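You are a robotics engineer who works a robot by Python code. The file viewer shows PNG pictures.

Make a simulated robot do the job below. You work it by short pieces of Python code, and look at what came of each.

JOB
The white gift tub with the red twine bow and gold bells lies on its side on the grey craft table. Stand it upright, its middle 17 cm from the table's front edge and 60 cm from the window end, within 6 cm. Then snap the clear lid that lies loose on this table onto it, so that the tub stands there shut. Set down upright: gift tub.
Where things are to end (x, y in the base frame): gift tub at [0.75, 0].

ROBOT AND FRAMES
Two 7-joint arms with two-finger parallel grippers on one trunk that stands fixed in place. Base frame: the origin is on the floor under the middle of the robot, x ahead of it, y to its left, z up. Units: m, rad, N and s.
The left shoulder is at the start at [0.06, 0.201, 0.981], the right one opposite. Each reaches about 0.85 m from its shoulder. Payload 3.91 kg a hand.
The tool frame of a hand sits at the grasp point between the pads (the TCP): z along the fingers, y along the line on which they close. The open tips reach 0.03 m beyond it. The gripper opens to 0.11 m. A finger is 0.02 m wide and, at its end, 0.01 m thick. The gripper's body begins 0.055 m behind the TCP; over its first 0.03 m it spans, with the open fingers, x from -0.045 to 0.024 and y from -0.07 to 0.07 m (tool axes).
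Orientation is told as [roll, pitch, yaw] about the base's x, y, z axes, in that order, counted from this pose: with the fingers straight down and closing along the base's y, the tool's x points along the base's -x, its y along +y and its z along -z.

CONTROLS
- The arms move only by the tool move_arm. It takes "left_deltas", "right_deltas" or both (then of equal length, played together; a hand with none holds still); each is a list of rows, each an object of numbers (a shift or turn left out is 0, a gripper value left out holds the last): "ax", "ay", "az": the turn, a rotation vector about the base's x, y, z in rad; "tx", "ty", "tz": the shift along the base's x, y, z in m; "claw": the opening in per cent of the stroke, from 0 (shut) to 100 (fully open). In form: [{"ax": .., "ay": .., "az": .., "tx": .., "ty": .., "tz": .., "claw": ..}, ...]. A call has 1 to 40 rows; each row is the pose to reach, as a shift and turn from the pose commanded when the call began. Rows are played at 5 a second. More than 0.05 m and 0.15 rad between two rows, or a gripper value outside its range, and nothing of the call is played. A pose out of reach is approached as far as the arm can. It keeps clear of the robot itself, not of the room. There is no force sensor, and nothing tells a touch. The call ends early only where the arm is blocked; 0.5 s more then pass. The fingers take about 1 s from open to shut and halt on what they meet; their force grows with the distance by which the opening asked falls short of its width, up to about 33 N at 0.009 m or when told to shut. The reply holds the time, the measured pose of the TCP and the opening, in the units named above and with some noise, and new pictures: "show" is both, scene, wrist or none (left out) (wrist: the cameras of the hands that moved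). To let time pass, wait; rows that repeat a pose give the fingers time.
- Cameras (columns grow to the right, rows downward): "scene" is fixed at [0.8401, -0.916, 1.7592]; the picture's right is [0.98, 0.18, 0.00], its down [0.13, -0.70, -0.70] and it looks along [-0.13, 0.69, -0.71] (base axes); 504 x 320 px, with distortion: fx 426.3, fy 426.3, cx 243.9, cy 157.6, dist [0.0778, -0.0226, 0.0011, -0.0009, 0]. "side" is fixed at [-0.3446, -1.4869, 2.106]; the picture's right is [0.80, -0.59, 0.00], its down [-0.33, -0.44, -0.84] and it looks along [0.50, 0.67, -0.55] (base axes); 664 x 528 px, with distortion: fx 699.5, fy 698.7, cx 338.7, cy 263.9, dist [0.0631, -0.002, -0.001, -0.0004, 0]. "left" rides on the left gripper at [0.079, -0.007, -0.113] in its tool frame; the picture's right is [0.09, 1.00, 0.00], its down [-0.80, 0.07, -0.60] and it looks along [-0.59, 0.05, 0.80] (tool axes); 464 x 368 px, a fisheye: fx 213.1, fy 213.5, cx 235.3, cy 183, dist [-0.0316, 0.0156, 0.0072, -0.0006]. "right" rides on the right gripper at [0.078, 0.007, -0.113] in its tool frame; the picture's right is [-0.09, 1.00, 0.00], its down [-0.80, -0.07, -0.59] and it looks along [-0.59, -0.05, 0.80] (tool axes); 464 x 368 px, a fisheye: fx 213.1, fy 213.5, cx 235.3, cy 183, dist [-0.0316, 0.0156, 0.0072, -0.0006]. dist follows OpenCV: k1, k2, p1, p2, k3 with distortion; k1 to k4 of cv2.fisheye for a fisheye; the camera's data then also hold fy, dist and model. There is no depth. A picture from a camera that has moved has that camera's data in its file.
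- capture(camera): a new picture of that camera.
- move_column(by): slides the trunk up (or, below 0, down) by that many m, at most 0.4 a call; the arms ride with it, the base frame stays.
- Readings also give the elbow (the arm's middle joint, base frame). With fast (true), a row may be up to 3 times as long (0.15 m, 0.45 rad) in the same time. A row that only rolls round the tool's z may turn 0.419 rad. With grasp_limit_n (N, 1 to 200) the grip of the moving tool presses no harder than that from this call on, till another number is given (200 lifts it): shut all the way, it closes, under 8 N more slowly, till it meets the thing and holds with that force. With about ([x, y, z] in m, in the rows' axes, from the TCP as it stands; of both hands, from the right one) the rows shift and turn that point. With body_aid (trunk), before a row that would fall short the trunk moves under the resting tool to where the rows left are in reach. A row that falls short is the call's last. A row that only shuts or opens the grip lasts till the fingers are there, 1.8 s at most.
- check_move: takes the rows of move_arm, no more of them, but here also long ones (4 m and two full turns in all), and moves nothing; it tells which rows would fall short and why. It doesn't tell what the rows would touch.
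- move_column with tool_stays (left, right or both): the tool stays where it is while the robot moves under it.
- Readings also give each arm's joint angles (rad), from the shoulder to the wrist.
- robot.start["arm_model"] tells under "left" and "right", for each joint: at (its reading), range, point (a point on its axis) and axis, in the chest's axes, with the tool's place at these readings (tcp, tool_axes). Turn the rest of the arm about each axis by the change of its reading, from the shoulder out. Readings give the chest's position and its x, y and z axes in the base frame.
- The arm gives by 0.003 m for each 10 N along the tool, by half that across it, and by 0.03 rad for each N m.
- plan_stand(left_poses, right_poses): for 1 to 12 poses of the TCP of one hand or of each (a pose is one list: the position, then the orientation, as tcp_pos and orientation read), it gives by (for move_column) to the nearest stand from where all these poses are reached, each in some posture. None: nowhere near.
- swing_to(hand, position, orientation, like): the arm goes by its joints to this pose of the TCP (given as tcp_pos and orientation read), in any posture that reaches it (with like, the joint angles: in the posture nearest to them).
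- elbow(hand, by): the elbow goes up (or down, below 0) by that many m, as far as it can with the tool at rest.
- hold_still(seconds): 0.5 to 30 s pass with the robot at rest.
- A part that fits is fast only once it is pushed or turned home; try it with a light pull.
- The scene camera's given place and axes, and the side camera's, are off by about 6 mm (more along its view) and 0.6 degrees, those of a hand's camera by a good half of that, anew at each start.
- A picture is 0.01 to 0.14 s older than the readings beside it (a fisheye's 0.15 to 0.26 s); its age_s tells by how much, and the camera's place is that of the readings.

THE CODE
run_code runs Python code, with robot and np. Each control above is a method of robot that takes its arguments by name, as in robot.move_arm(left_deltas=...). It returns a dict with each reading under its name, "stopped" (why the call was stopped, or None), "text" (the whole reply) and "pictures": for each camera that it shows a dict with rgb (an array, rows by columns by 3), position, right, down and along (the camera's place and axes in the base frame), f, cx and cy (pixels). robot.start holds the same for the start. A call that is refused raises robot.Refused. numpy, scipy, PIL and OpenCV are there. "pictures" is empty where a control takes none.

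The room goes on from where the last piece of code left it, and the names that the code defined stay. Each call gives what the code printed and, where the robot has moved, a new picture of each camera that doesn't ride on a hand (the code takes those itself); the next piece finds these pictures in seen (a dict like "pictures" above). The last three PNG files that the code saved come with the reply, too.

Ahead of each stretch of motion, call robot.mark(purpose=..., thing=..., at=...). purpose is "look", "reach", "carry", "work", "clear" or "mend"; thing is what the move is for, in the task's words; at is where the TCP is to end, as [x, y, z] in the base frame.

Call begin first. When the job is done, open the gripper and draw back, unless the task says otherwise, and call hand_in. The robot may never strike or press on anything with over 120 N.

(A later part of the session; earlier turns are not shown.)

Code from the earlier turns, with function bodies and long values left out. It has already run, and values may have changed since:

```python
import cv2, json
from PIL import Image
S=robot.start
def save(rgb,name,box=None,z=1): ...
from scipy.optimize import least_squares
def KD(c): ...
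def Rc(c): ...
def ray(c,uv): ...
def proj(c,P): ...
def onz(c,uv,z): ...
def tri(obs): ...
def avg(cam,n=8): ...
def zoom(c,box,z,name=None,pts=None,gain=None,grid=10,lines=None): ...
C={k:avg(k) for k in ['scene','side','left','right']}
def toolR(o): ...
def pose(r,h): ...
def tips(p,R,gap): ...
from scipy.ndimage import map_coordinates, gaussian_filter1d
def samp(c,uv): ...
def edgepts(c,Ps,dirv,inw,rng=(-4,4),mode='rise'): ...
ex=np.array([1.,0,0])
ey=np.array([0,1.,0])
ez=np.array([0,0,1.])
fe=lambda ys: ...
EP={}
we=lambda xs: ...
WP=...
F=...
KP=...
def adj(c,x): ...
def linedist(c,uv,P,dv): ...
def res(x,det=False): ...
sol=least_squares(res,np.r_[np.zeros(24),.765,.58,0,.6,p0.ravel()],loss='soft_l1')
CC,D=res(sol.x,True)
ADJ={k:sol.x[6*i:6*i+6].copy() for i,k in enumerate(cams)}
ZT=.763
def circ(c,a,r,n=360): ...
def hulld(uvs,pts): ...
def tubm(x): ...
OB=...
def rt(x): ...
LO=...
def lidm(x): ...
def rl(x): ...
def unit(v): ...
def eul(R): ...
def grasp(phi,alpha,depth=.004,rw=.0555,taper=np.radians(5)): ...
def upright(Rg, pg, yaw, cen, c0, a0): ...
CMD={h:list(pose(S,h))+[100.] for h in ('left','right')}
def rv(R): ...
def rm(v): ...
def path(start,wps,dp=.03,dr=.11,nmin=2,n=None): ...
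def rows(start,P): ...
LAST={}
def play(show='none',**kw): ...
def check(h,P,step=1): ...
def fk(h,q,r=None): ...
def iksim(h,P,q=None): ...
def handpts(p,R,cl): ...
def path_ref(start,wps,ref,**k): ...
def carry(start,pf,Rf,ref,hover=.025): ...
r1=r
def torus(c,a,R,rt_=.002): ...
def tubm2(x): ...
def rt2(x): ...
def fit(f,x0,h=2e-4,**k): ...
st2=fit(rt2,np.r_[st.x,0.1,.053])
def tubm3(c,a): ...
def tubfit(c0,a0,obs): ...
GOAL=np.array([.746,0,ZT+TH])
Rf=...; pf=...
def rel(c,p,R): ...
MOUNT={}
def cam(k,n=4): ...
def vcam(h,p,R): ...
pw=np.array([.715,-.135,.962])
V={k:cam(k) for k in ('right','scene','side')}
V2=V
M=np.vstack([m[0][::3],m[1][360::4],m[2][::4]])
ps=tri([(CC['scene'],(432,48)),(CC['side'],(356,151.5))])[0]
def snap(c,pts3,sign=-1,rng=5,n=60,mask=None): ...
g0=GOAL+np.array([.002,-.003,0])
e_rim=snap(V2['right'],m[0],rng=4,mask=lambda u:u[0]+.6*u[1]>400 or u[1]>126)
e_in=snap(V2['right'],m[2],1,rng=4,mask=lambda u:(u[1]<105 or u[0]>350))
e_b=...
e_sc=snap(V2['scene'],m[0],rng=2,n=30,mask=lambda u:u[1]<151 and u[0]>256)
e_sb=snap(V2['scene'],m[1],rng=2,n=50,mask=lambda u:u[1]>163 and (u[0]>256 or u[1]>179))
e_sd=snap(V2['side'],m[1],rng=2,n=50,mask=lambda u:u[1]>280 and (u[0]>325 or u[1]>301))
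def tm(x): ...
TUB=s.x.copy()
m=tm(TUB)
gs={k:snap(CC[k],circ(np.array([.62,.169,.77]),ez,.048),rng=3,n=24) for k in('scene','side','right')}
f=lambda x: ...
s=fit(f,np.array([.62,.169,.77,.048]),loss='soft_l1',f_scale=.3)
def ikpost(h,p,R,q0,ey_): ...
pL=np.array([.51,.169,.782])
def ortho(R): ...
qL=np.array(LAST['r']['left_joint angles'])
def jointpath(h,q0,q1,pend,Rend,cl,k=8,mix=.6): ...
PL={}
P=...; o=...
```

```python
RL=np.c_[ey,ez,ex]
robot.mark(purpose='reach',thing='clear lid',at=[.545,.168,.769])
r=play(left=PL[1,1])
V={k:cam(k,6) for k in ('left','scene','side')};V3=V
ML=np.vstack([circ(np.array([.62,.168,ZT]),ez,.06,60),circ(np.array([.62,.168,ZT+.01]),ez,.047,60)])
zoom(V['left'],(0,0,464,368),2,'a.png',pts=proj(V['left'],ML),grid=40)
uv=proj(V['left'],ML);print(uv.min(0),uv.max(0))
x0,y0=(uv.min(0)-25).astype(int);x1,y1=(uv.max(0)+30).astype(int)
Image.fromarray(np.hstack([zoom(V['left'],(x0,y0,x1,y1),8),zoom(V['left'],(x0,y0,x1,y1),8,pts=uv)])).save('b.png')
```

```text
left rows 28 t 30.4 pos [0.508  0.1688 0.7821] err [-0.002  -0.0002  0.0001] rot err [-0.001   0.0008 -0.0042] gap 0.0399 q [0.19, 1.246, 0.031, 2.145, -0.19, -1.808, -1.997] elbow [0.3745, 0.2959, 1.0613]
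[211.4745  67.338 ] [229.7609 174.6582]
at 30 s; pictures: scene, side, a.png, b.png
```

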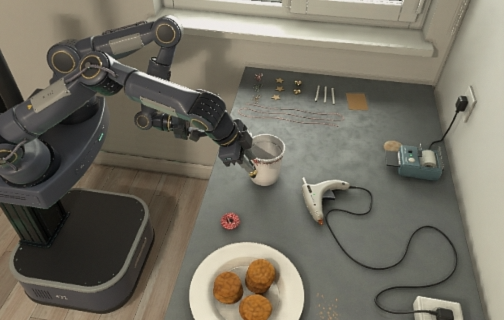

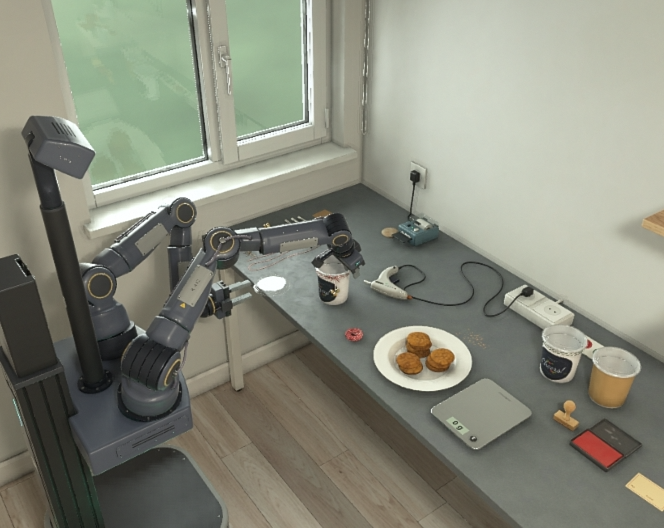

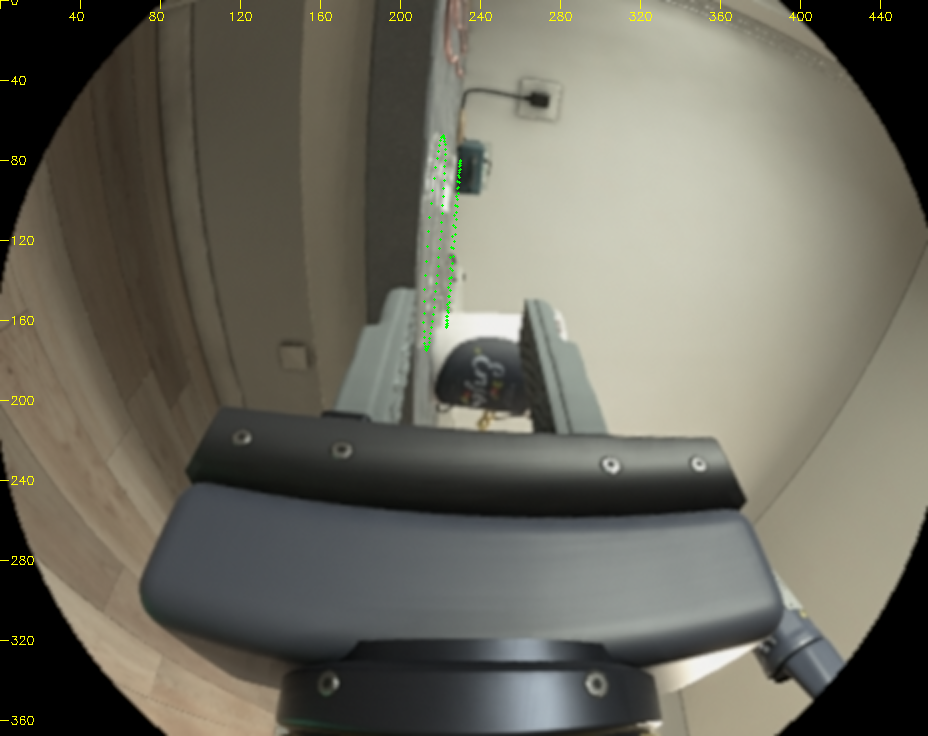

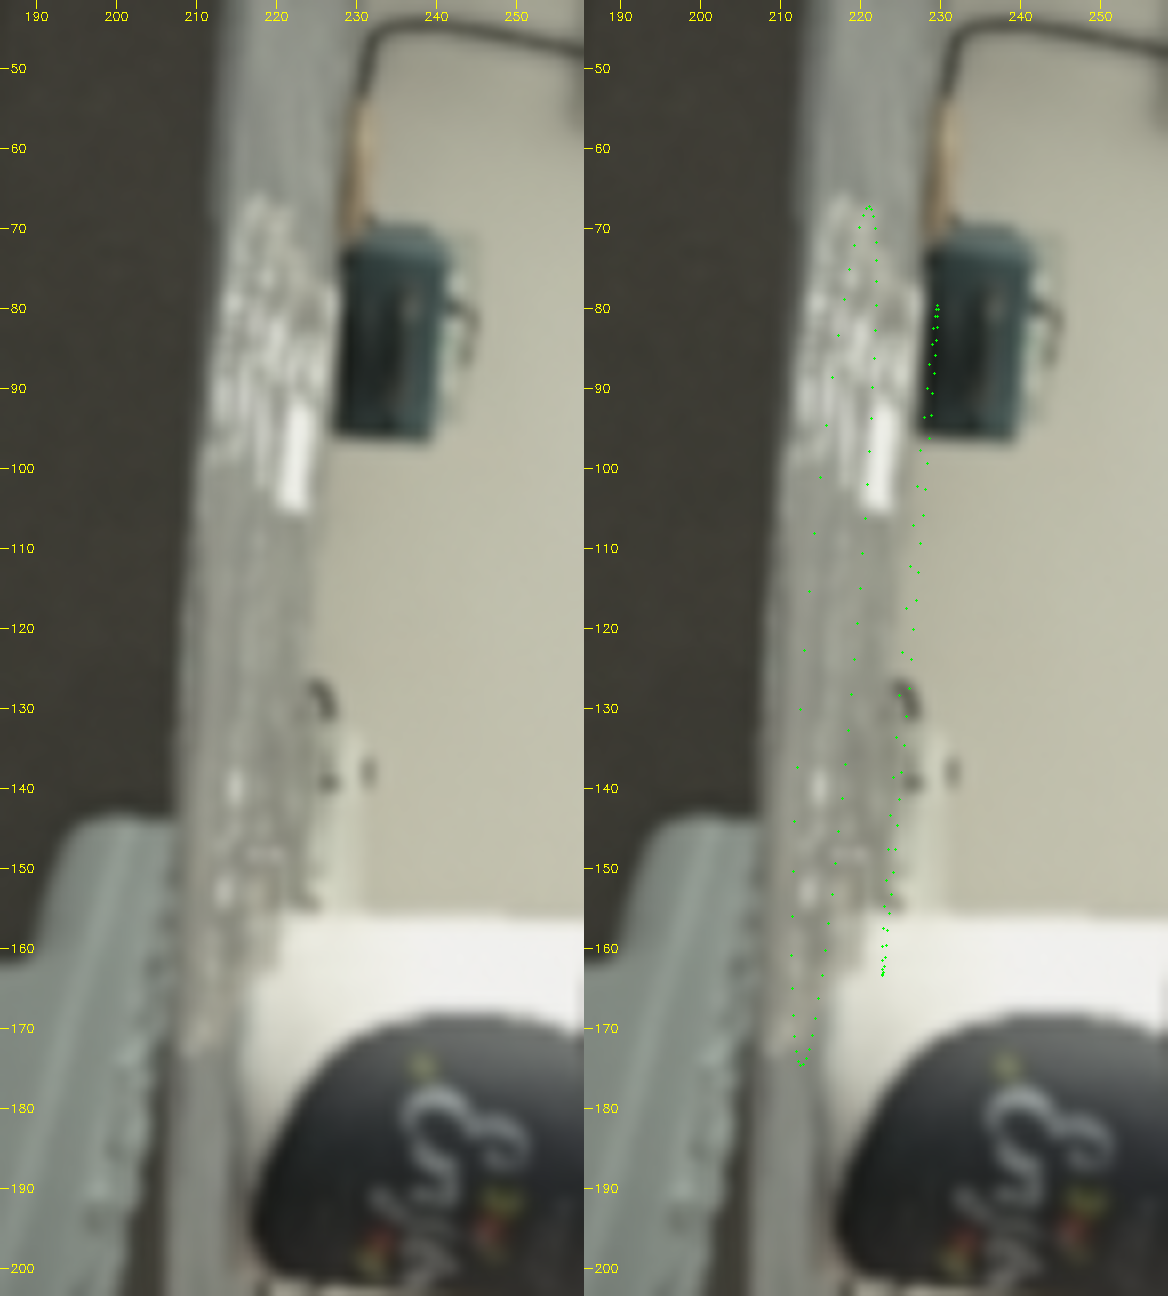

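```python
k=V3['left'];k['rgb']=avg('left',24)['rgb']
E3=edgepts(k,[np.array([.58,y,ZT]) for y in list(np.arange(.24,.4,.02))+list(np.arange(.02,.08,.015))],ey,ez,(-8,3))
d=ray(k,E3);t=(.58-k['position'][0])/d[:,0];print(k['position']+d*t[:,None])
def rect(c,cen,u,v,w,h,s=.00015,gain=None,grid=.01):
    U,W=np.meshgrid(np.arange(-w/2,w/2,s),np.arange(h/2,-h/2,-s));P=cen+U[...,None]*u+W[...,None]*v
    uv=proj(c,P.reshape(-1,3));im=samp(c,uv).reshape(*U.shape,3)
    if gain:im=(im-gain[0])*255/(gain[1]-gain[0])
    im=im.clip(0,255).astype(np.uint8).copy()
    for x in np.arange(-int(w/2/grid),int(w/2/grid)+1)*grid:
        X=int((x+w/2)/s);cv2.line(im,(X,0),(X,8),(255,255,0),1);cv2.putText(im,'%d'%round(x*1000),(X-10,20),0,.4,(255,255,0),1)
    for y in np.arange(-int(h/2/grid*2),int(h/2/grid*2)+1)*grid/2:
        Y=int((h/2-y)/s);cv2.line(im,(0,Y),(8,Y),(255,255,0),1);cv2.putText(im,'%d'%round(y*1000),(10,Y+4),0,.4,(255,255,0),1)
    return im
def sideview(c,cen,w=.16,h=.04,**kw):
    d=cen-c['position'];u=unit(np.cross(d,ez));return rect(c,cen,u,ez,w,h,**kw)
Image.fromarray(np.vstack([sideview(k,np.array([.62,.168,.76]),s=.00012,gain=(110,210)),sideview(k,np.array([.62,.168,.76]),s=.00012,gain=(40,110))])).save('a.png')
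Image.fromarray(np.hstack([zoom(k,(170,120,300,215),8,pts=proj(k,np.vstack([tips(*k['tcp'],.04),circ(np.array([TUB[0],TUB[1],ZT+TUB[2]]),ez,.057,40),circ(np.array([TUB[0],TUB[1],ZT]),ez,.0437,40)])))])).save('b.png')
Image.fromarray(np.hstack([rect(CC[q],np.array([.62,.168,.763]),-ey,ex,.16,.16,s=.0003,gain=(70,200),grid=.02) for q in('left','right')]+[rect(V3['side'],np.array([.62,.168,.763]),-ey,ex,.16,.16,s=.0003,gain=(70,200),grid=.02)])).save('c.png')
```

```text
[[0.58   0.2402 0.7577]
 [0.58   0.2602 0.7589]
 [0.58   0.2803 0.7578]
 [0.58   0.3    0.7629]
 [0.58   0.3201 0.7611]
 [0.58   0.3403 0.7593]
 [0.58   0.3605 0.7574]
 [0.58   0.3805 0.758 ]
 [0.58   0.4003 0.7593]
 [0.58   0.0191 0.7551]
 [0.58   0.0495 0.7573]
 [0.58   0.0646 0.7582]]
at 30 s; pictures: a.png, b.png, c.png
```

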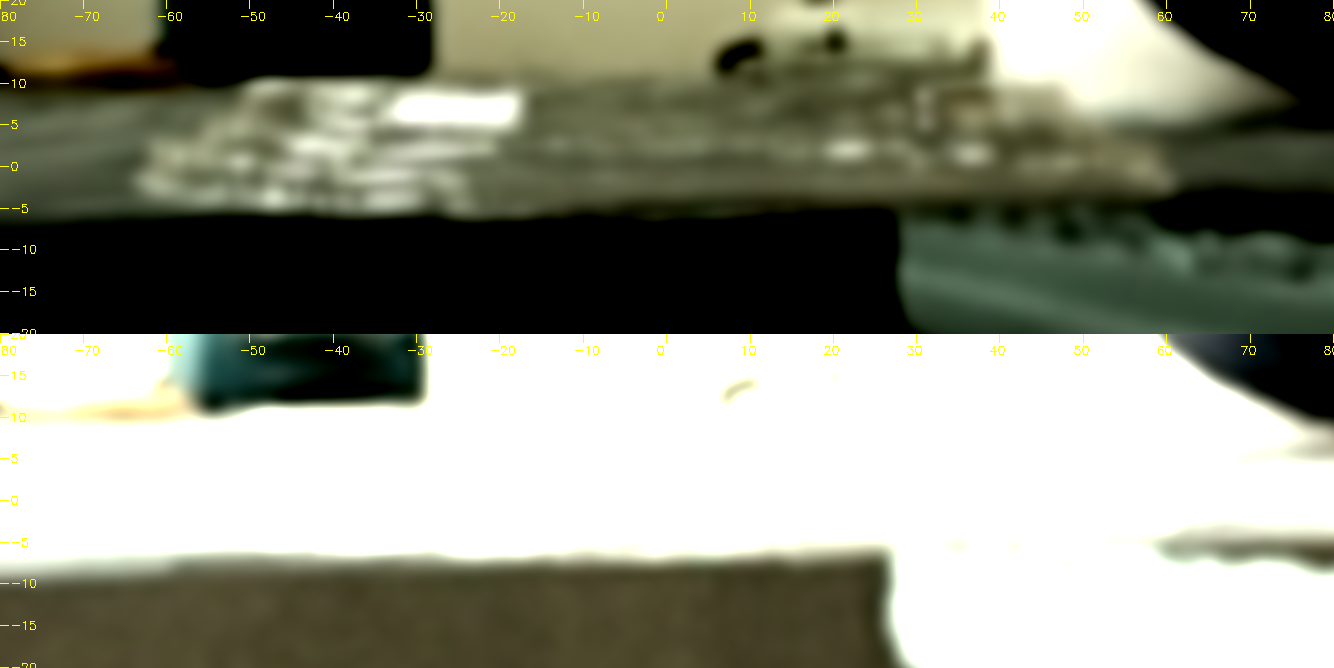

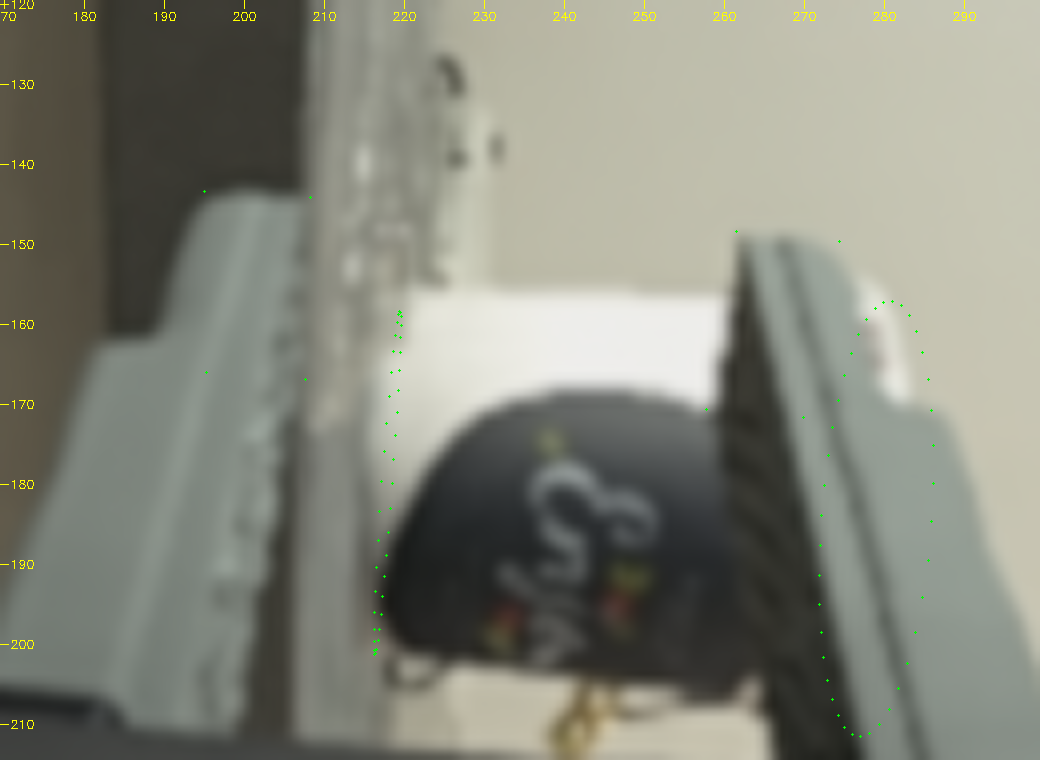

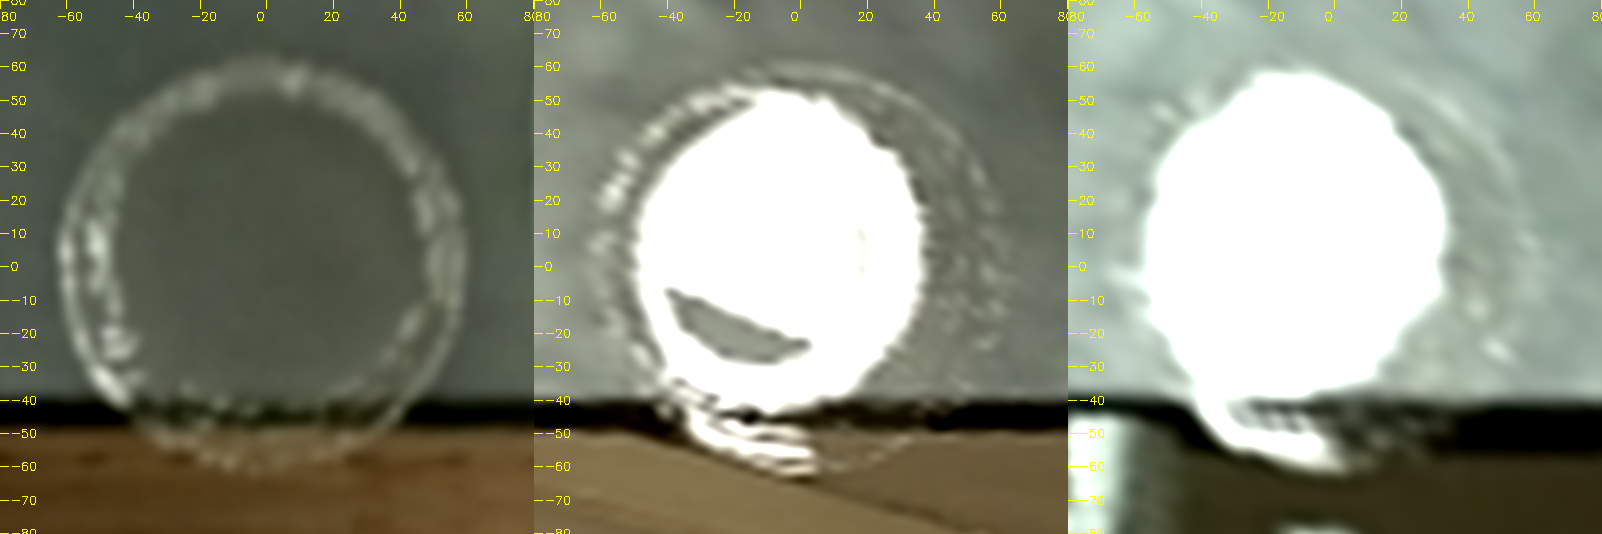

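```python
k=V3['left']
def edge2(c,Ps,dirv,inw,rng):
    out=[]
    for P in Ps:
        u=proj(c,P);t=unit(proj(c,P+dirv*.005)-u);n=np.array([-t[1],t[0]])
        if n@(proj(c,P+inw*.005)-u)<0:n=-n
        s=np.arange(rng[0],rng[1],.1);pr=np.mean([samp(c,u+s[:,None]*n+j*t) for j in(-1,0,1)],0).mean(1)
        mid=(pr[:8].mean()+pr[-8:].mean())/2;i=np.argmax(pr>mid);out.append(u+s[i]*n)
    return np.array(out)
E3=edge2(k,[np.array([.58,y,.759]) for y in list(np.arange(.245,.30,.01))+list(np.arange(.03,.07,.012))],ey,ez,(-3.5,3.5))
d=ray(k,E3);print((k['position']+d*((.58-k['position'][0])/d[:,0])[:,None])[:,2])
VW={'scene':('scene',None),'side':('side',None),'left':('left',pose(S,'left')),'right':('right',pose(S,'right')),'r1':('right',pose(r1,'right')),'r2':('right',V2['right']['tcp']),'l3':('left',V3['left']['tcp'])}
F2={n:(h,dict(o),s) for n,(h,o,s) in F.items()}
for n,uv in dict(star1=(144,166.5),star2=(136.4,166.5),star3=(129.5,172),s1=(143,115.7),s2=(145.1,105.7),s3=(147.3,96.3),c1=(146.4,87.7),c2=(149,72),c3=(164.6,54.6),c4=(162.8,70.3),tw=(181.8,62),red=(126.8,201.5),tan=(145.5,197)).items():F2[n][1]['r1']=uv
for n,uv in dict(star1=(430.3,63),star2=(437.8,67.7),s1=(413,106.5),s2=(407.7,113.5),s3=(402.4,120.2),c1=(399.7,128.3),c2=(392,140),c3=(374,146.3),c4=(380.8,133.5),tw=(363.3,130)).items():F2[n][1]['r2']=uv
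F2['stick']=(None,{'scene':(303.1,177.7),'side':(363.9,280.3),'r1':(302,17.7),'r2':(278,118.5)},.7);names2=list(F2)
KP2=[(kk,q,h,uv) for kk,q,h,uv in KP]+[('l3',(.01,-.02,.03),'l3',(207.6,143.8)),('l3',(.01,.02,.03),'l3',(261.8,148.8)),('r1',(.01,-.021,.03),'r1',(205.3,140.5)),('r1',(.01,.021,.03),'r1',(266.3,134.5)),
   ('scene',(0,-.026,.03),'r1',(246.3,138)),('scene',(0,.026,.03),'r1',(245.5,155.5))][:4]
EP2=dict(EP);EP2['side']=EP['side'][2:];EP2['l3']=E3
vn=list(VW)
M0={h:(np.array([.079,-.007,-.113]) if h=='left' else np.array([.078,.007,-.113]),Rc(C[h])@pose(S,h)[1]) for h in('left','right')}
def mk(x):
    cc={};mt={};tp={}
    for i,h in enumerate(('left','right')):
        y=x[12+6*i:18+6*i];mt[h]=(M0[h][0]+M0[h][1].T@y[:3],rm(y[3:])@M0[h][1])
    for i,v in enumerate(vn):
        h,ps_=VW[v]
        if ps_ is None: cc[v]=adj(C[h],x[6*i:6*i+6]);continue
        y=x[24+6*(i-2):30+6*(i-2)];p=ps_[0]+y[:3];R=rm(y[3:])@ps_[1];tp[v]=(p,R)
        c_=dict(C[h]);c_['position']=p+R@mt[h][0];c_['right'],c_['down'],c_['along']=mt[h][1]@R.T;cc[v]=c_
    return cc,mt,tp
hr1=[(228.2,106),(229.5,116),(233,124),(240,131.5),(248,136),(290,141.3),(305,138.5),(320,132.3),(335,123),(348,110.5),(357,96),(360,83),(358,71),(351,59.5),(340,50),(333,46.3)]
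hb1=[(228,25),(232,17.5),(240,9.7),(250,4.4),(262,2.2),(275,3.2),(285,7.6),(298,17.3),(309,26),(228,52),(230,66)]
hi1=[(233.5,108),(235.5,99),(245,86),(257,72),(270,62),(285,54.3),(300,51),(312,50.6),(325,52.8),(336,56.6),(346,64),(353,74),(355.5,86)]
def tor(c,a,R): return np.vstack([circ(c+a*.002*(1-np.cos(t)),a,R-.002+.002*np.sin(t),90) for t in np.linspace(0,np.pi,5)])
def tubg(c,a,sh): return tor(c,a,sh[1]),np.vstack([circ(c,a,sh[2],120),circ(c+a*sh[0],a,sh[3],120)]),circ(c+a*.001,a,sh[4],120)
def lidg(c,R=.061,a=ez): return np.vstack([circ(c,a,R,120),circ(c+a*.0055,a,R-.0012,120),circ(c+a*.013,a,R-.012,120)])
def hd(c,P,pts):
    uv=proj(c,P);h=uv[cv2.convexHull((uv*100).astype(np.float32),returnPoints=False).ravel()];e=np.roll(h,-1,0)-h;n=np.c_[-e[:,1],e[:,0]];n/=np.linalg.norm(n,axis=1)[:,None]+1e-12
    n*=np.sign(((uv.mean(0)-h)*n).sum(1))[:,None];return (np.array(pts)@n.T-(h*n).sum(1)).min(1)
def res2(x,det=False):
    cc,mt,tp=mk(x);zt,xe,yaw,ye=x[54:58];sh=x[58:63];D={};r=[]
    r+=list(x[:12]/np.tile([.004,.004,.008,.007,.007,.007],2))+list(x[12:24]/np.tile([.0025,.0025,.005,.005,.005,.005],2))+list(x[24:54]/np.tile([.0005]*3+[.002]*3,5))
    r+=[(xe-.58)/.002,yaw/.003]
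    for n,p in zip(names2,x[73:].reshape(-1,3)):
        h,ob,s=F2[n]
        if h is not None:r.append((p[2]-zt-h)/.001)
        for v,uv in ob.items(): e=proj(cc[v],p)-uv;r+=list(e/s);D[n,v]=e
    for v,q,h,uv in KP2:
        p,R=tp[h];e=proj(cc[v],p+R@np.array(q))-uv;r+=list(e/.7);D[v,q,h]=e
    dv=np.array([-np.sin(yaw),np.cos(yaw),0]);dw=np.array([np.cos(yaw),np.sin(yaw),0])
    for v,E in EP2.items(): e=linedist(cc[v],E,np.array([xe,0,zt]),dv);r+=list(e/.8);D['E',v]=e
    for v,E in WP.items(): e=linedist(cc[v],E,np.array([xe,ye,zt]),dw);r+=list(e/1);D['W',v]=e
    m=tubg(np.array([x[63],x[64],zt+sh[0]]),-ez,sh)
    for v,i,p,s in [('r2',0,e_rim,.8),('r2',1,e_b,1),('r2',2,e_in,.8),('scene',0,e_sc,1),('scene',1,e_sb,1),('side',1,e_sd,1),('l3',1,[(225,155.8),(240,155.7),(255,155.8)],.8),('l3',0,[(282.8,166),(281.3,158.5),(278,154.6)],.8)]:
        e=hd(cc[v],m[i],p);r+=list(e/s);D['T',v,i]=e
    a_=np.array([np.cos(x[68])*np.cos(x[69]),np.sin(x[68])*np.cos(x[69]),np.sin(x[69])]);m=tubg(x[65:68],a_,sh)
    for v,i,p,s in [('r1',0,hr1,1),('r1',1,hb1,1.2),('r1',2,hi1,1.5),('scene',0,OB['scene'][0],1),('scene',1,OB['scene'][1],1),('side',0,OB['side'][0],1),('side',1,OB['side'][1],1)]:
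        e=hd(cc[v],m[i],p);r+=list(e/s);D['Ly',v,i]=e
    r+=[(m[0][:,2].min()-zt)/.001,(m[1][120:,2].min()-zt)/.001]
    m=lidg(np.array([x[70],x[71],zt]),x[72])
    for v,p in list(LO.items())+[('l3',[(218,65.8),(209.5,173.3),(220.3,162.5),(227.5,79)])]: e=hd(cc[v],m,p);r+=list(e/1);D['Lid',v]=e
    return (cc,mt,D) if det else np.array(r)
x0=np.r_[ADJ['scene'],ADJ['side'],ADJ['left'],ADJ['right'],np.zeros(30),.761,.58,0,.59,.126,.0572,.0547,.0437,.0523,TUB[:2],st2.x[:5],.62,.169,.061,sol.x[28:],.870,-.007,.778]
s2=least_squares(res2,x0,loss='soft_l1',x_scale='jac',max_nfev=15,diff_step=None)
sd=np.sqrt(np.diag(np.linalg.inv(s2.jac.T@s2.jac)))
print(s2.x[:54].reshape(-1,6));print('table',s2.x[54:58],sd[54:58],'\nshape',s2.x[58:63],sd[58:63],'\ntub',s2.x[63:65],sd[63:65],'\nlid',s2.x[70:73],sd[70:73])
cc2,mt2,D=res2(s2.x,True)
for kk,v in D.items():
    if kk[0] in('E','T','Ly','Lid') or np.abs(v).max()>.7:print(kk,'mean %.2f rms %.2f'%(np.mean(v),np.sqrt(np.mean(v**2))))
```

```text
[0.7583 0.7587 0.7589 0.7584 0.7581 0.7584 0.7586 0.7587 0.7599 0.7578]
[[ 0.0036 -0.0026 -0.0036  0.002  -0.0047  0.0016]
 [ 0.0009 -0.      0.0002  0.0038 -0.0062  0.0051]
 [ 0.0007 -0.0008 -0.0004 -0.0066 -0.0027  0.0003]
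 [-0.0018  0.0021  0.0093  0.0023  0.0015 -0.0079]
 [-0.      0.     -0.      0.      0.0006  0.0003]
 [ 0.0001 -0.0001 -0.0001  0.0006 -0.0008 -0.0009]
 [ 0.0002 -0.0001 -0.0005  0.0001  0.0006 -0.0005]
 [-0.0004  0.0002  0.     -0.0008  0.0007  0.0008]
 [-0.      0.0001  0.0007  0.0007 -0.0009  0.0001]]
table [ 0.7595  0.5805 -0.0021  0.5958] [0.0008 0.0006 0.0018 0.0029] 
shape [0.1258 0.0585 0.0552 0.0455 0.0531] [0.0007 0.0003 0.001  0.0005 0.0003] 
tub [ 0.7502 -0.0013] [0.0007 0.0007] 
lid [0.6202 0.1698 0.0607] [0.0008 0.0008 0.0004]
('tan', 'scene') mean -0.13 rms 0.76
('tan', 'left') mean 0.49 rms 0.63
('tan', 'side') mean 0.81 rms 0.89
('red', 'scene') mean 0.27 rms 0.59
('stick', 'scene') mean -2.72 rms 4.16
('stick', 'r1') mean -0.45 rms 1.17
('stick', 'r2') mean -1.77 rms 4.36
('left', (-0.01, -0.055, 0.03), 'left') mean 0.15 rms 0.65
('right', (0.01, -0.055, 0.03), 'right') mean -0.44 rms 0.53
('right', (-0.01, -0.055, 0.03), 'right') mean 0.67 rms 0.82
('right', (-0.01, 0.055, 0.03), 'right') mean 0.72 rms 1.26
('side', (0, 0.055, 0.03), 'right') mean 0.34 rms 0.55
('r1', (0.01, -0.021, 0.03), 'r1') mean -0.10 rms 0.77
('r1', (0.01, 0.021, 0.03), 'r1') mean -0.42 rms 0.61
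('E', 'left') mean -0.02 rms 0.08
('E', 'right') mean -0.01 rms 0.15
('E', 'side') mean -0.03 rms 0.07
('E', 'scene') mean 0.08 rms 0.13
('E', 'l3') mean 0.05 rms 0.48
('T', 'r2', 0) mean 0.14 rms 0.27
('T', 'r2', 1) mean -0.10 rms 0.44
('T', 'r2', 2) mean -0.03 rms 0.14
('T', 'scene', 0) mean -0.08 rms 0.26
('T', 'scene', 1) mean 0.47 rms 0.56
('T', 'side', 1) mean 0.29 rms 0.33
('T', 'l3', 1) mean -0.02 rms 0.08
('T', 'l3', 0) mean 0.12 rms 0.14
('Ly', 'r1', 0) mean -0.19 rms 0.55
('Ly', 'r1', 1) mean -0.10 rms 0.58
('Ly', 'r1', 2) mean 0.18 rms 1.12
('Ly', 'scene', 0) mean -0.13 rms 0.24
('Ly', 'scene', 1) mean -0.23 rms 0.42
('Ly', 'side', 0) mean 0.05 rms 0.51
('Ly', 'side', 1) mean -0.08 rms 0.39
('Lid', 'left') mean -0.13 rms 0.30
('Lid', 'scene') mean -0.13 rms 0.29
('Lid', 'right') mean 0.37 rms 0.70
('Lid', 'side') mean -0.09 rms 0.32
('Lid', 'l3') mean 0.69 rms 0.77
at 30 s; pictures: none, as the robot has not moved
```

```python
del F2['stick'][1]['r1']
s2=least_squares(res2,s2.x,loss='soft_l1',x_scale='jac',max_nfev=15)
print(s2.x[:24].reshape(-1,6));print('table',s2.x[54:58],'\nshape',s2.x[58:63],'\ntub',s2.x[63:65],'\nlid',s2.x[70:73])
cc2,mt2,D=res2(s2.x,True);print([(k_,v) for k_,v in D.items() if k_[0]=='stick'])
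MOUNT.update(mt2);ADJ['scene']=s2.x[:6].copy();ADJ['side']=s2.x[6:12].copy();ZT=float(s2.x[54]);SHP=s2.x[58:63].copy()
TC=np.array([s2.x[63],s2.x[64],ZT+SHP[0]]);LC=np.array([s2.x[70],s2.x[71],ZT]);LR=s2.x[72]
pLg=np.array([LC[0]-.055-.03,LC[1],ZT+.0035]);print(pLg)
P=path(CMD['left'],[(pLg,RL,20)],n=6)
r=play(left=P+[P[-1]])
V={k_:cam(k_,10) for k_ in ('left','scene','side')};k=V['left']
uv=proj(k,lidg(LC,LR)[::2]);tp_=proj(k,tips(*k['tcp'],r['left_finger_gap']))
Image.fromarray(np.hstack([zoom(k,(200,55,275,200),8),zoom(k,(200,55,275,200),8,lines=[(uv,(0,255,0)),(tp_,(255,0,0))])])).save('a.png')
zoom(V['side'],(215,260,300,315),12,'b.png')
```

```text
[[ 0.0037 -0.0028 -0.0042  0.0021 -0.0046  0.0016]
 [ 0.0009  0.     -0.      0.0038 -0.0062  0.005 ]
 [ 0.0006 -0.0007 -0.0004 -0.0069 -0.0029  0.0002]
 [-0.0017  0.0021  0.009   0.0024  0.0018 -0.0079]]
table [ 0.7595  0.5804 -0.0021  0.5959] 
shape [0.1257 0.0585 0.0552 0.0456 0.0531] 
tub [ 0.75  -0.001] 
lid [0.6202 0.1699 0.0607]
[(('stick', 'scene'), array([-0.1884,  0.2587])), (('stick', 'side'), array([0.1456, 0.1361])), (('stick', 'r2'), array([0.2451, 0.1167]))]
[0.5352 0.1699 0.763 ]
left rows 7 t 31.9 pos [0.5348 0.1697 0.7638] err [-0.0004 -0.0002  0.0008] rot err [-0.002  -0.0022 -0.0032] gap 0.0228 q [0.204, 1.293, 0.037, 2.023, -0.201, -1.738, -1.99] elbow [0.3771, 0.2964, 1.0481]
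at 32 s; pictures: scene, side, a.png, b.png
```

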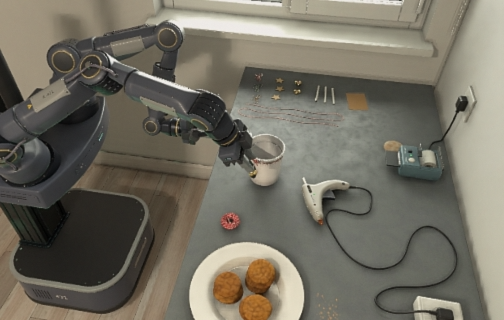

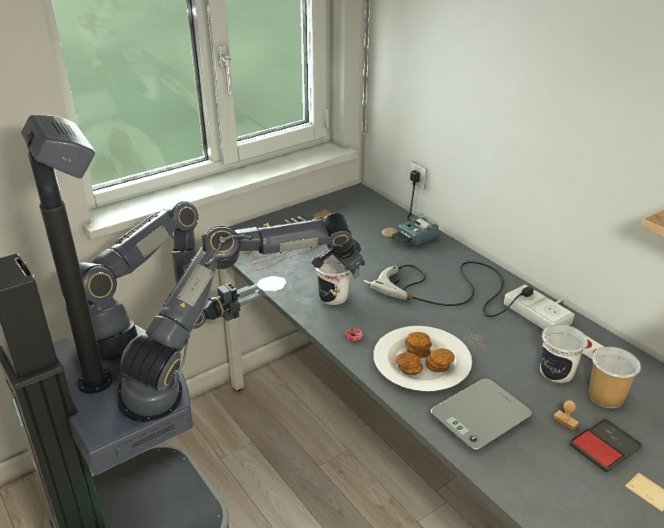

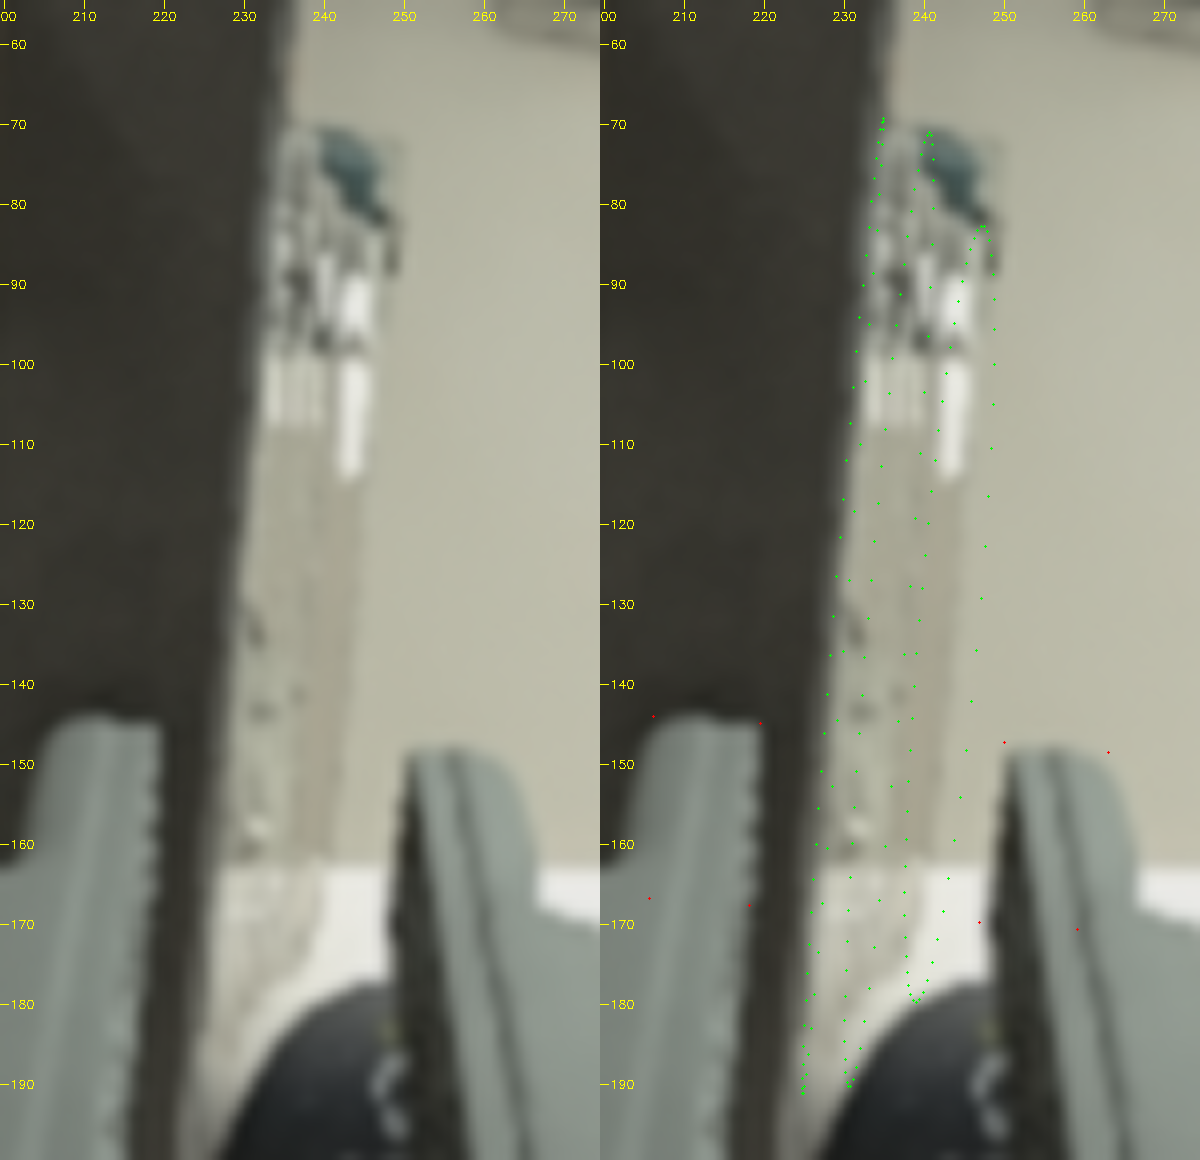

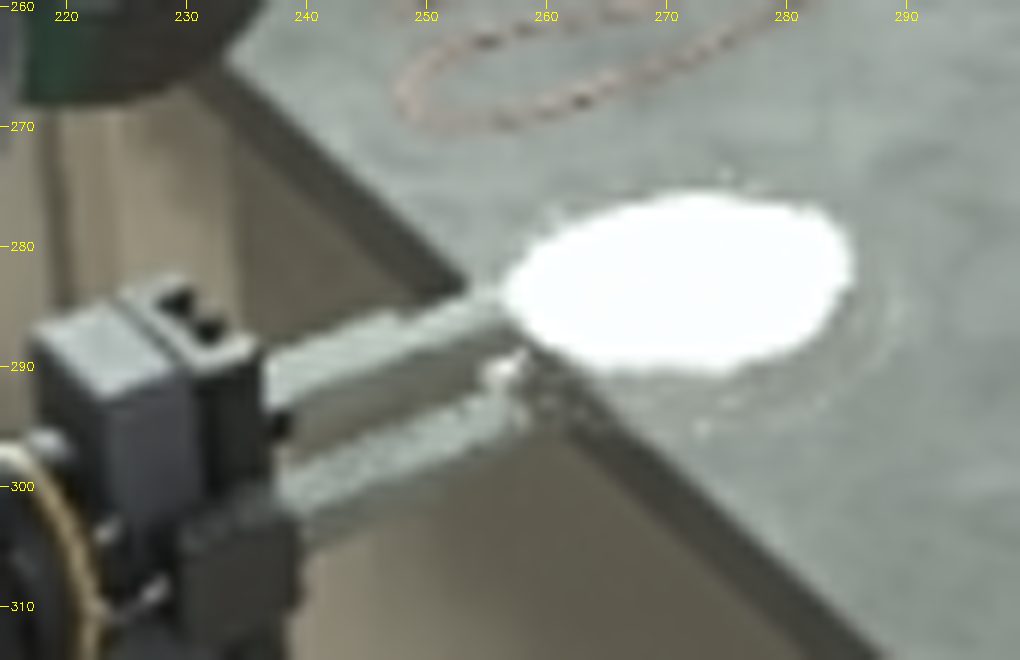

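```python
k['rgb']=avg('left',30)['rgb'];V4=V
Image.fromarray(np.vstack([sideview(k,LC,w=.14,h=.036,s=.0001,gain=(130,200)),sideview(k,LC,w=.14,h=.036,s=.0001,gain=(40,230)),sideview(k,LC,w=.14,h=.036,s=.0001,gain=(35,110))])).save('a.png')
```

```text
at 32 s; pictures: a.png
```

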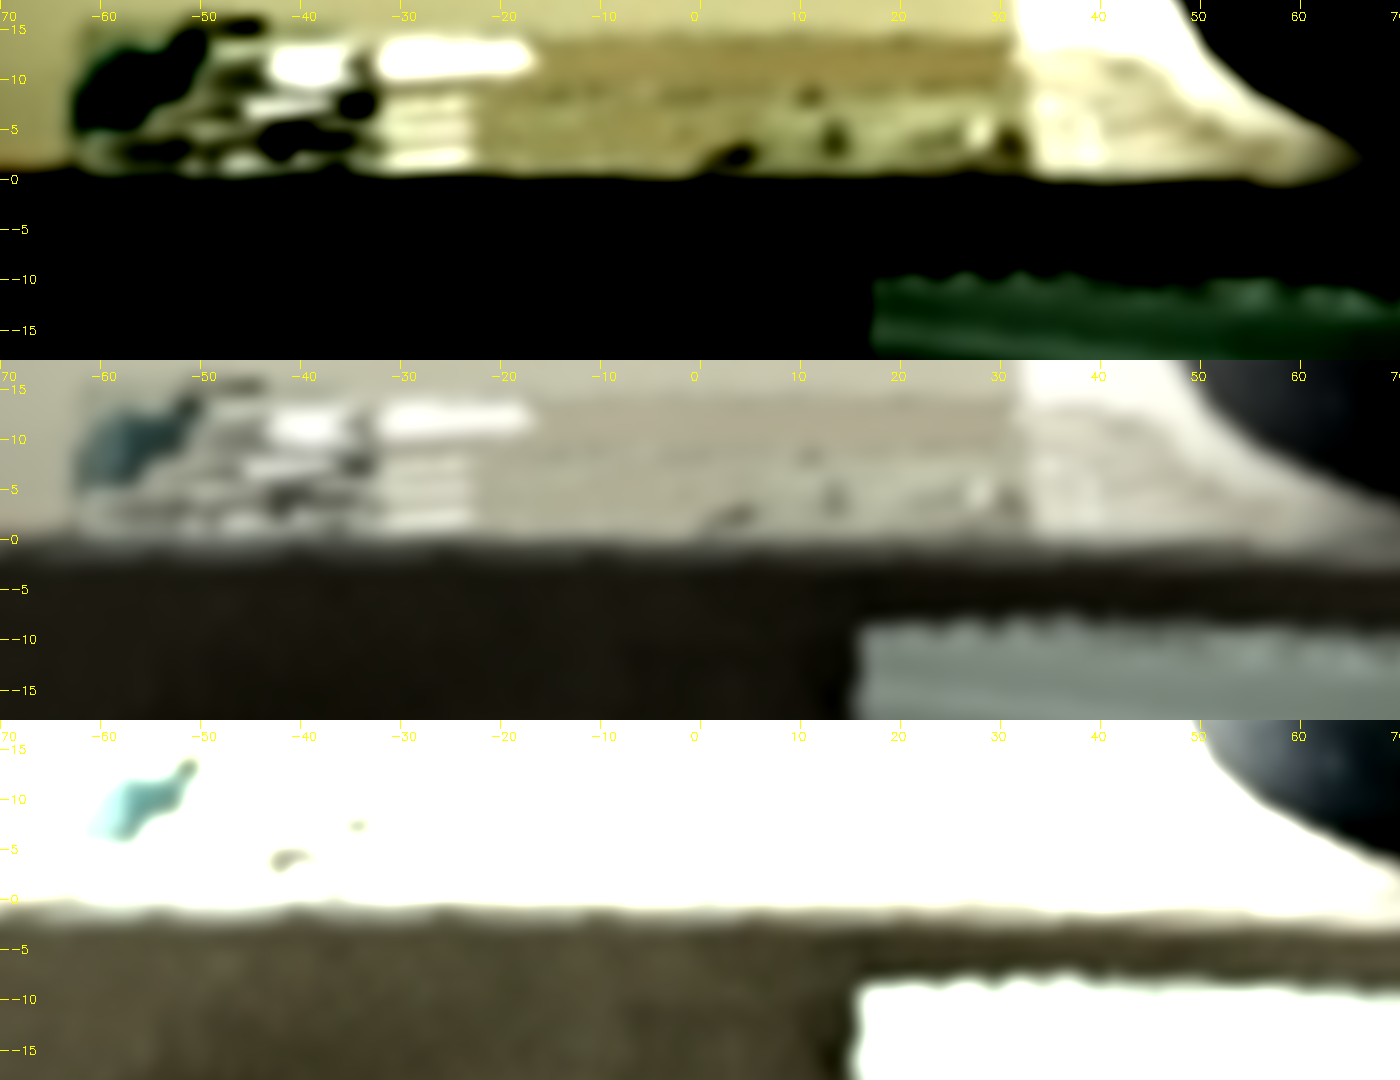

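```python
r=play(left=[(pLg+np.array([.0005,0,0]),RL,0)],grasp_limit_n=14)
V={k_:cam(k_,16) for k_ in ('left','side')};k=V['left']
Image.fromarray(np.vstack([sideview(k,LC,w=.14,h=.044,s=.0001,gain=(130,200)),sideview(k,LC,w=.14,h=.044,s=.0001,gain=(30,230))])).save('a.png')
zoom(V['side'],(215,260,300,315),12,'b.png')
```

```text
left rows 1 t 34.0 pos [0.5352 0.171  0.7632] err [-0.0005  0.0011  0.0002] rot err [-0.004  -0.0022 -0.0052] gap 0.0045 q [0.206, 1.295, 0.033, 2.021, -0.206, -1.74, -1.986] elbow [0.3771, 0.2964, 1.0481]
at 34 s; pictures: scene, side, a.png, b.png
```

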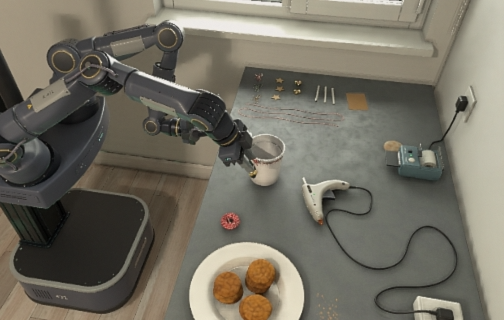

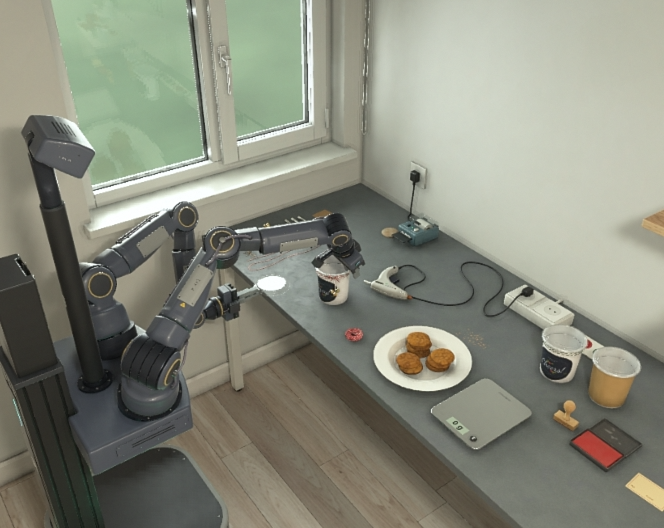

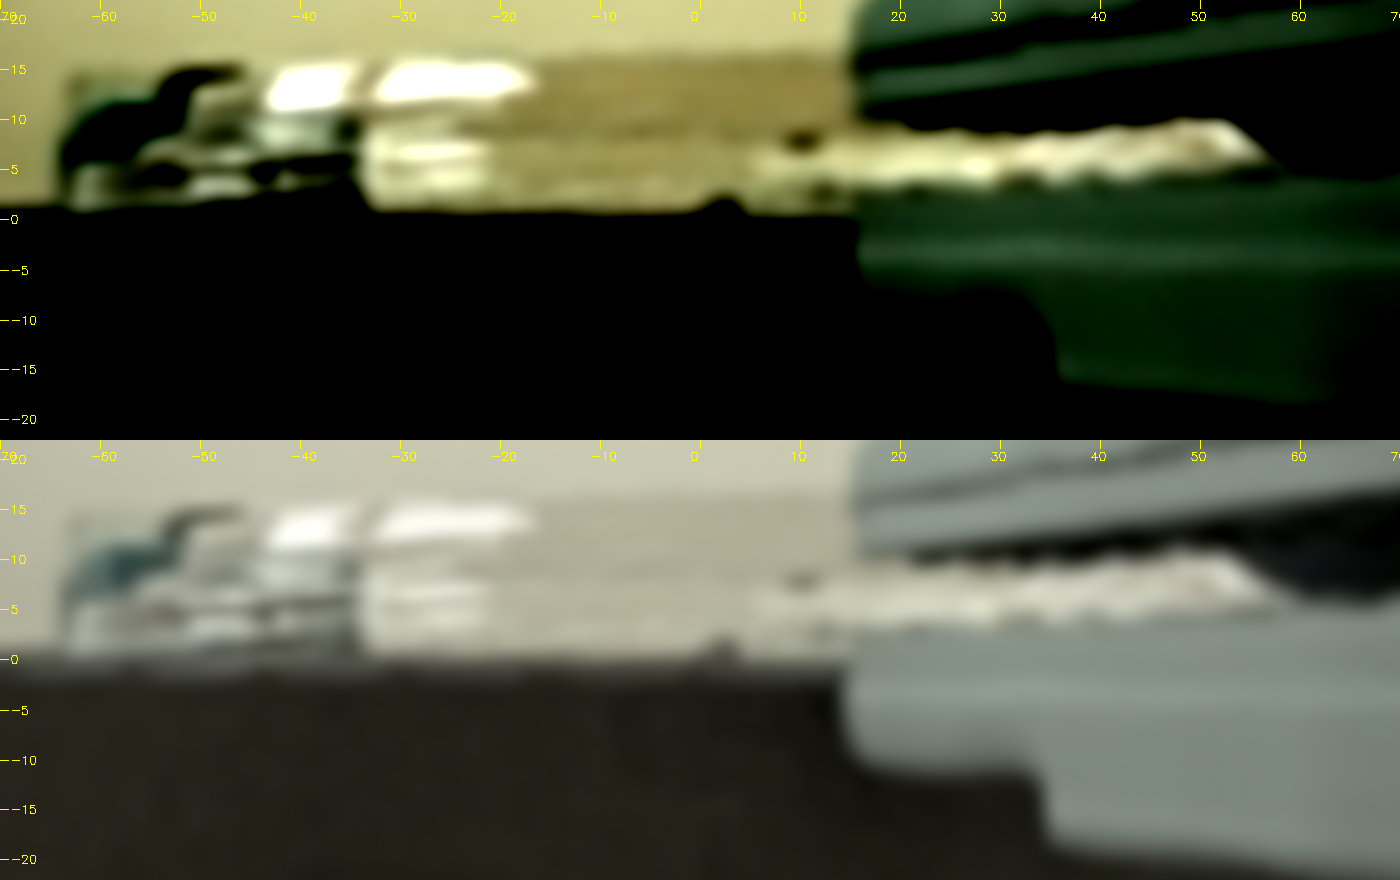

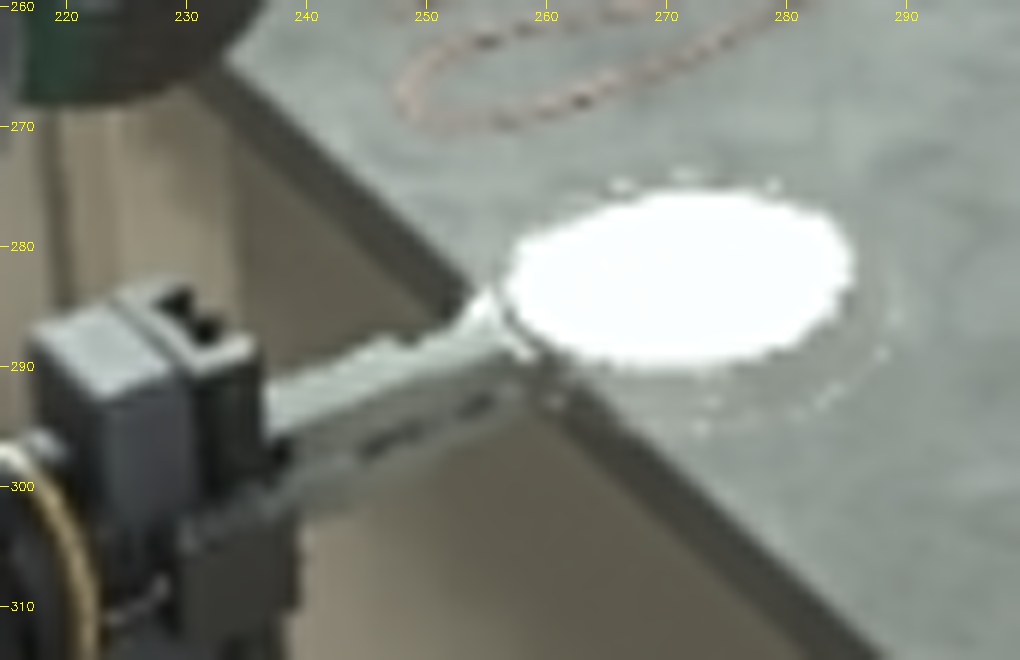

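```python
pm,Rm=pose(r,'left');lid_t=(LC+np.array([.0005,.0012,.001])-pm)@Rm;print(lid_t)
robot.mark(purpose='carry',thing='clear lid',at=[.667,.02,.897])
r=play(left=path(CMD['left'],[(pLg+np.array([.004,0,.028]),RL,0)],n=4))
V={k_:cam(k_,16) for k_ in ('left','side','scene')};k=V['left']
pm,Rm=pose(r,'left');lc=pm+Rm@lid_t
Image.fromarray(np.vstack([sideview(k,lc,w=.14,h=.06,s=.0001,gain=(130,200)),sideview(k,lc,w=.14,h=.06,s=.0001,gain=(30,230))])).save('a.png')
zoom(V['side'],(215,255,300,310),12,'b.png',pts=proj(V['side'],lidg(lc)[::4]))
```

```text
[ 0.0005 -0.0029  0.0854]
left rows 4 t 35.4 pos [0.5385 0.1713 0.7899] err [-0.0007  0.0014 -0.0011] rot err [-0.002  -0.0002 -0.0042] gap 0.0033 q [0.185, 1.208, 0.052, 2.072, -0.173, -1.698, -1.99] elbow [0.3727, 0.2947, 1.0721]
at 35 s; pictures: scene, side, a.png, b.png
```

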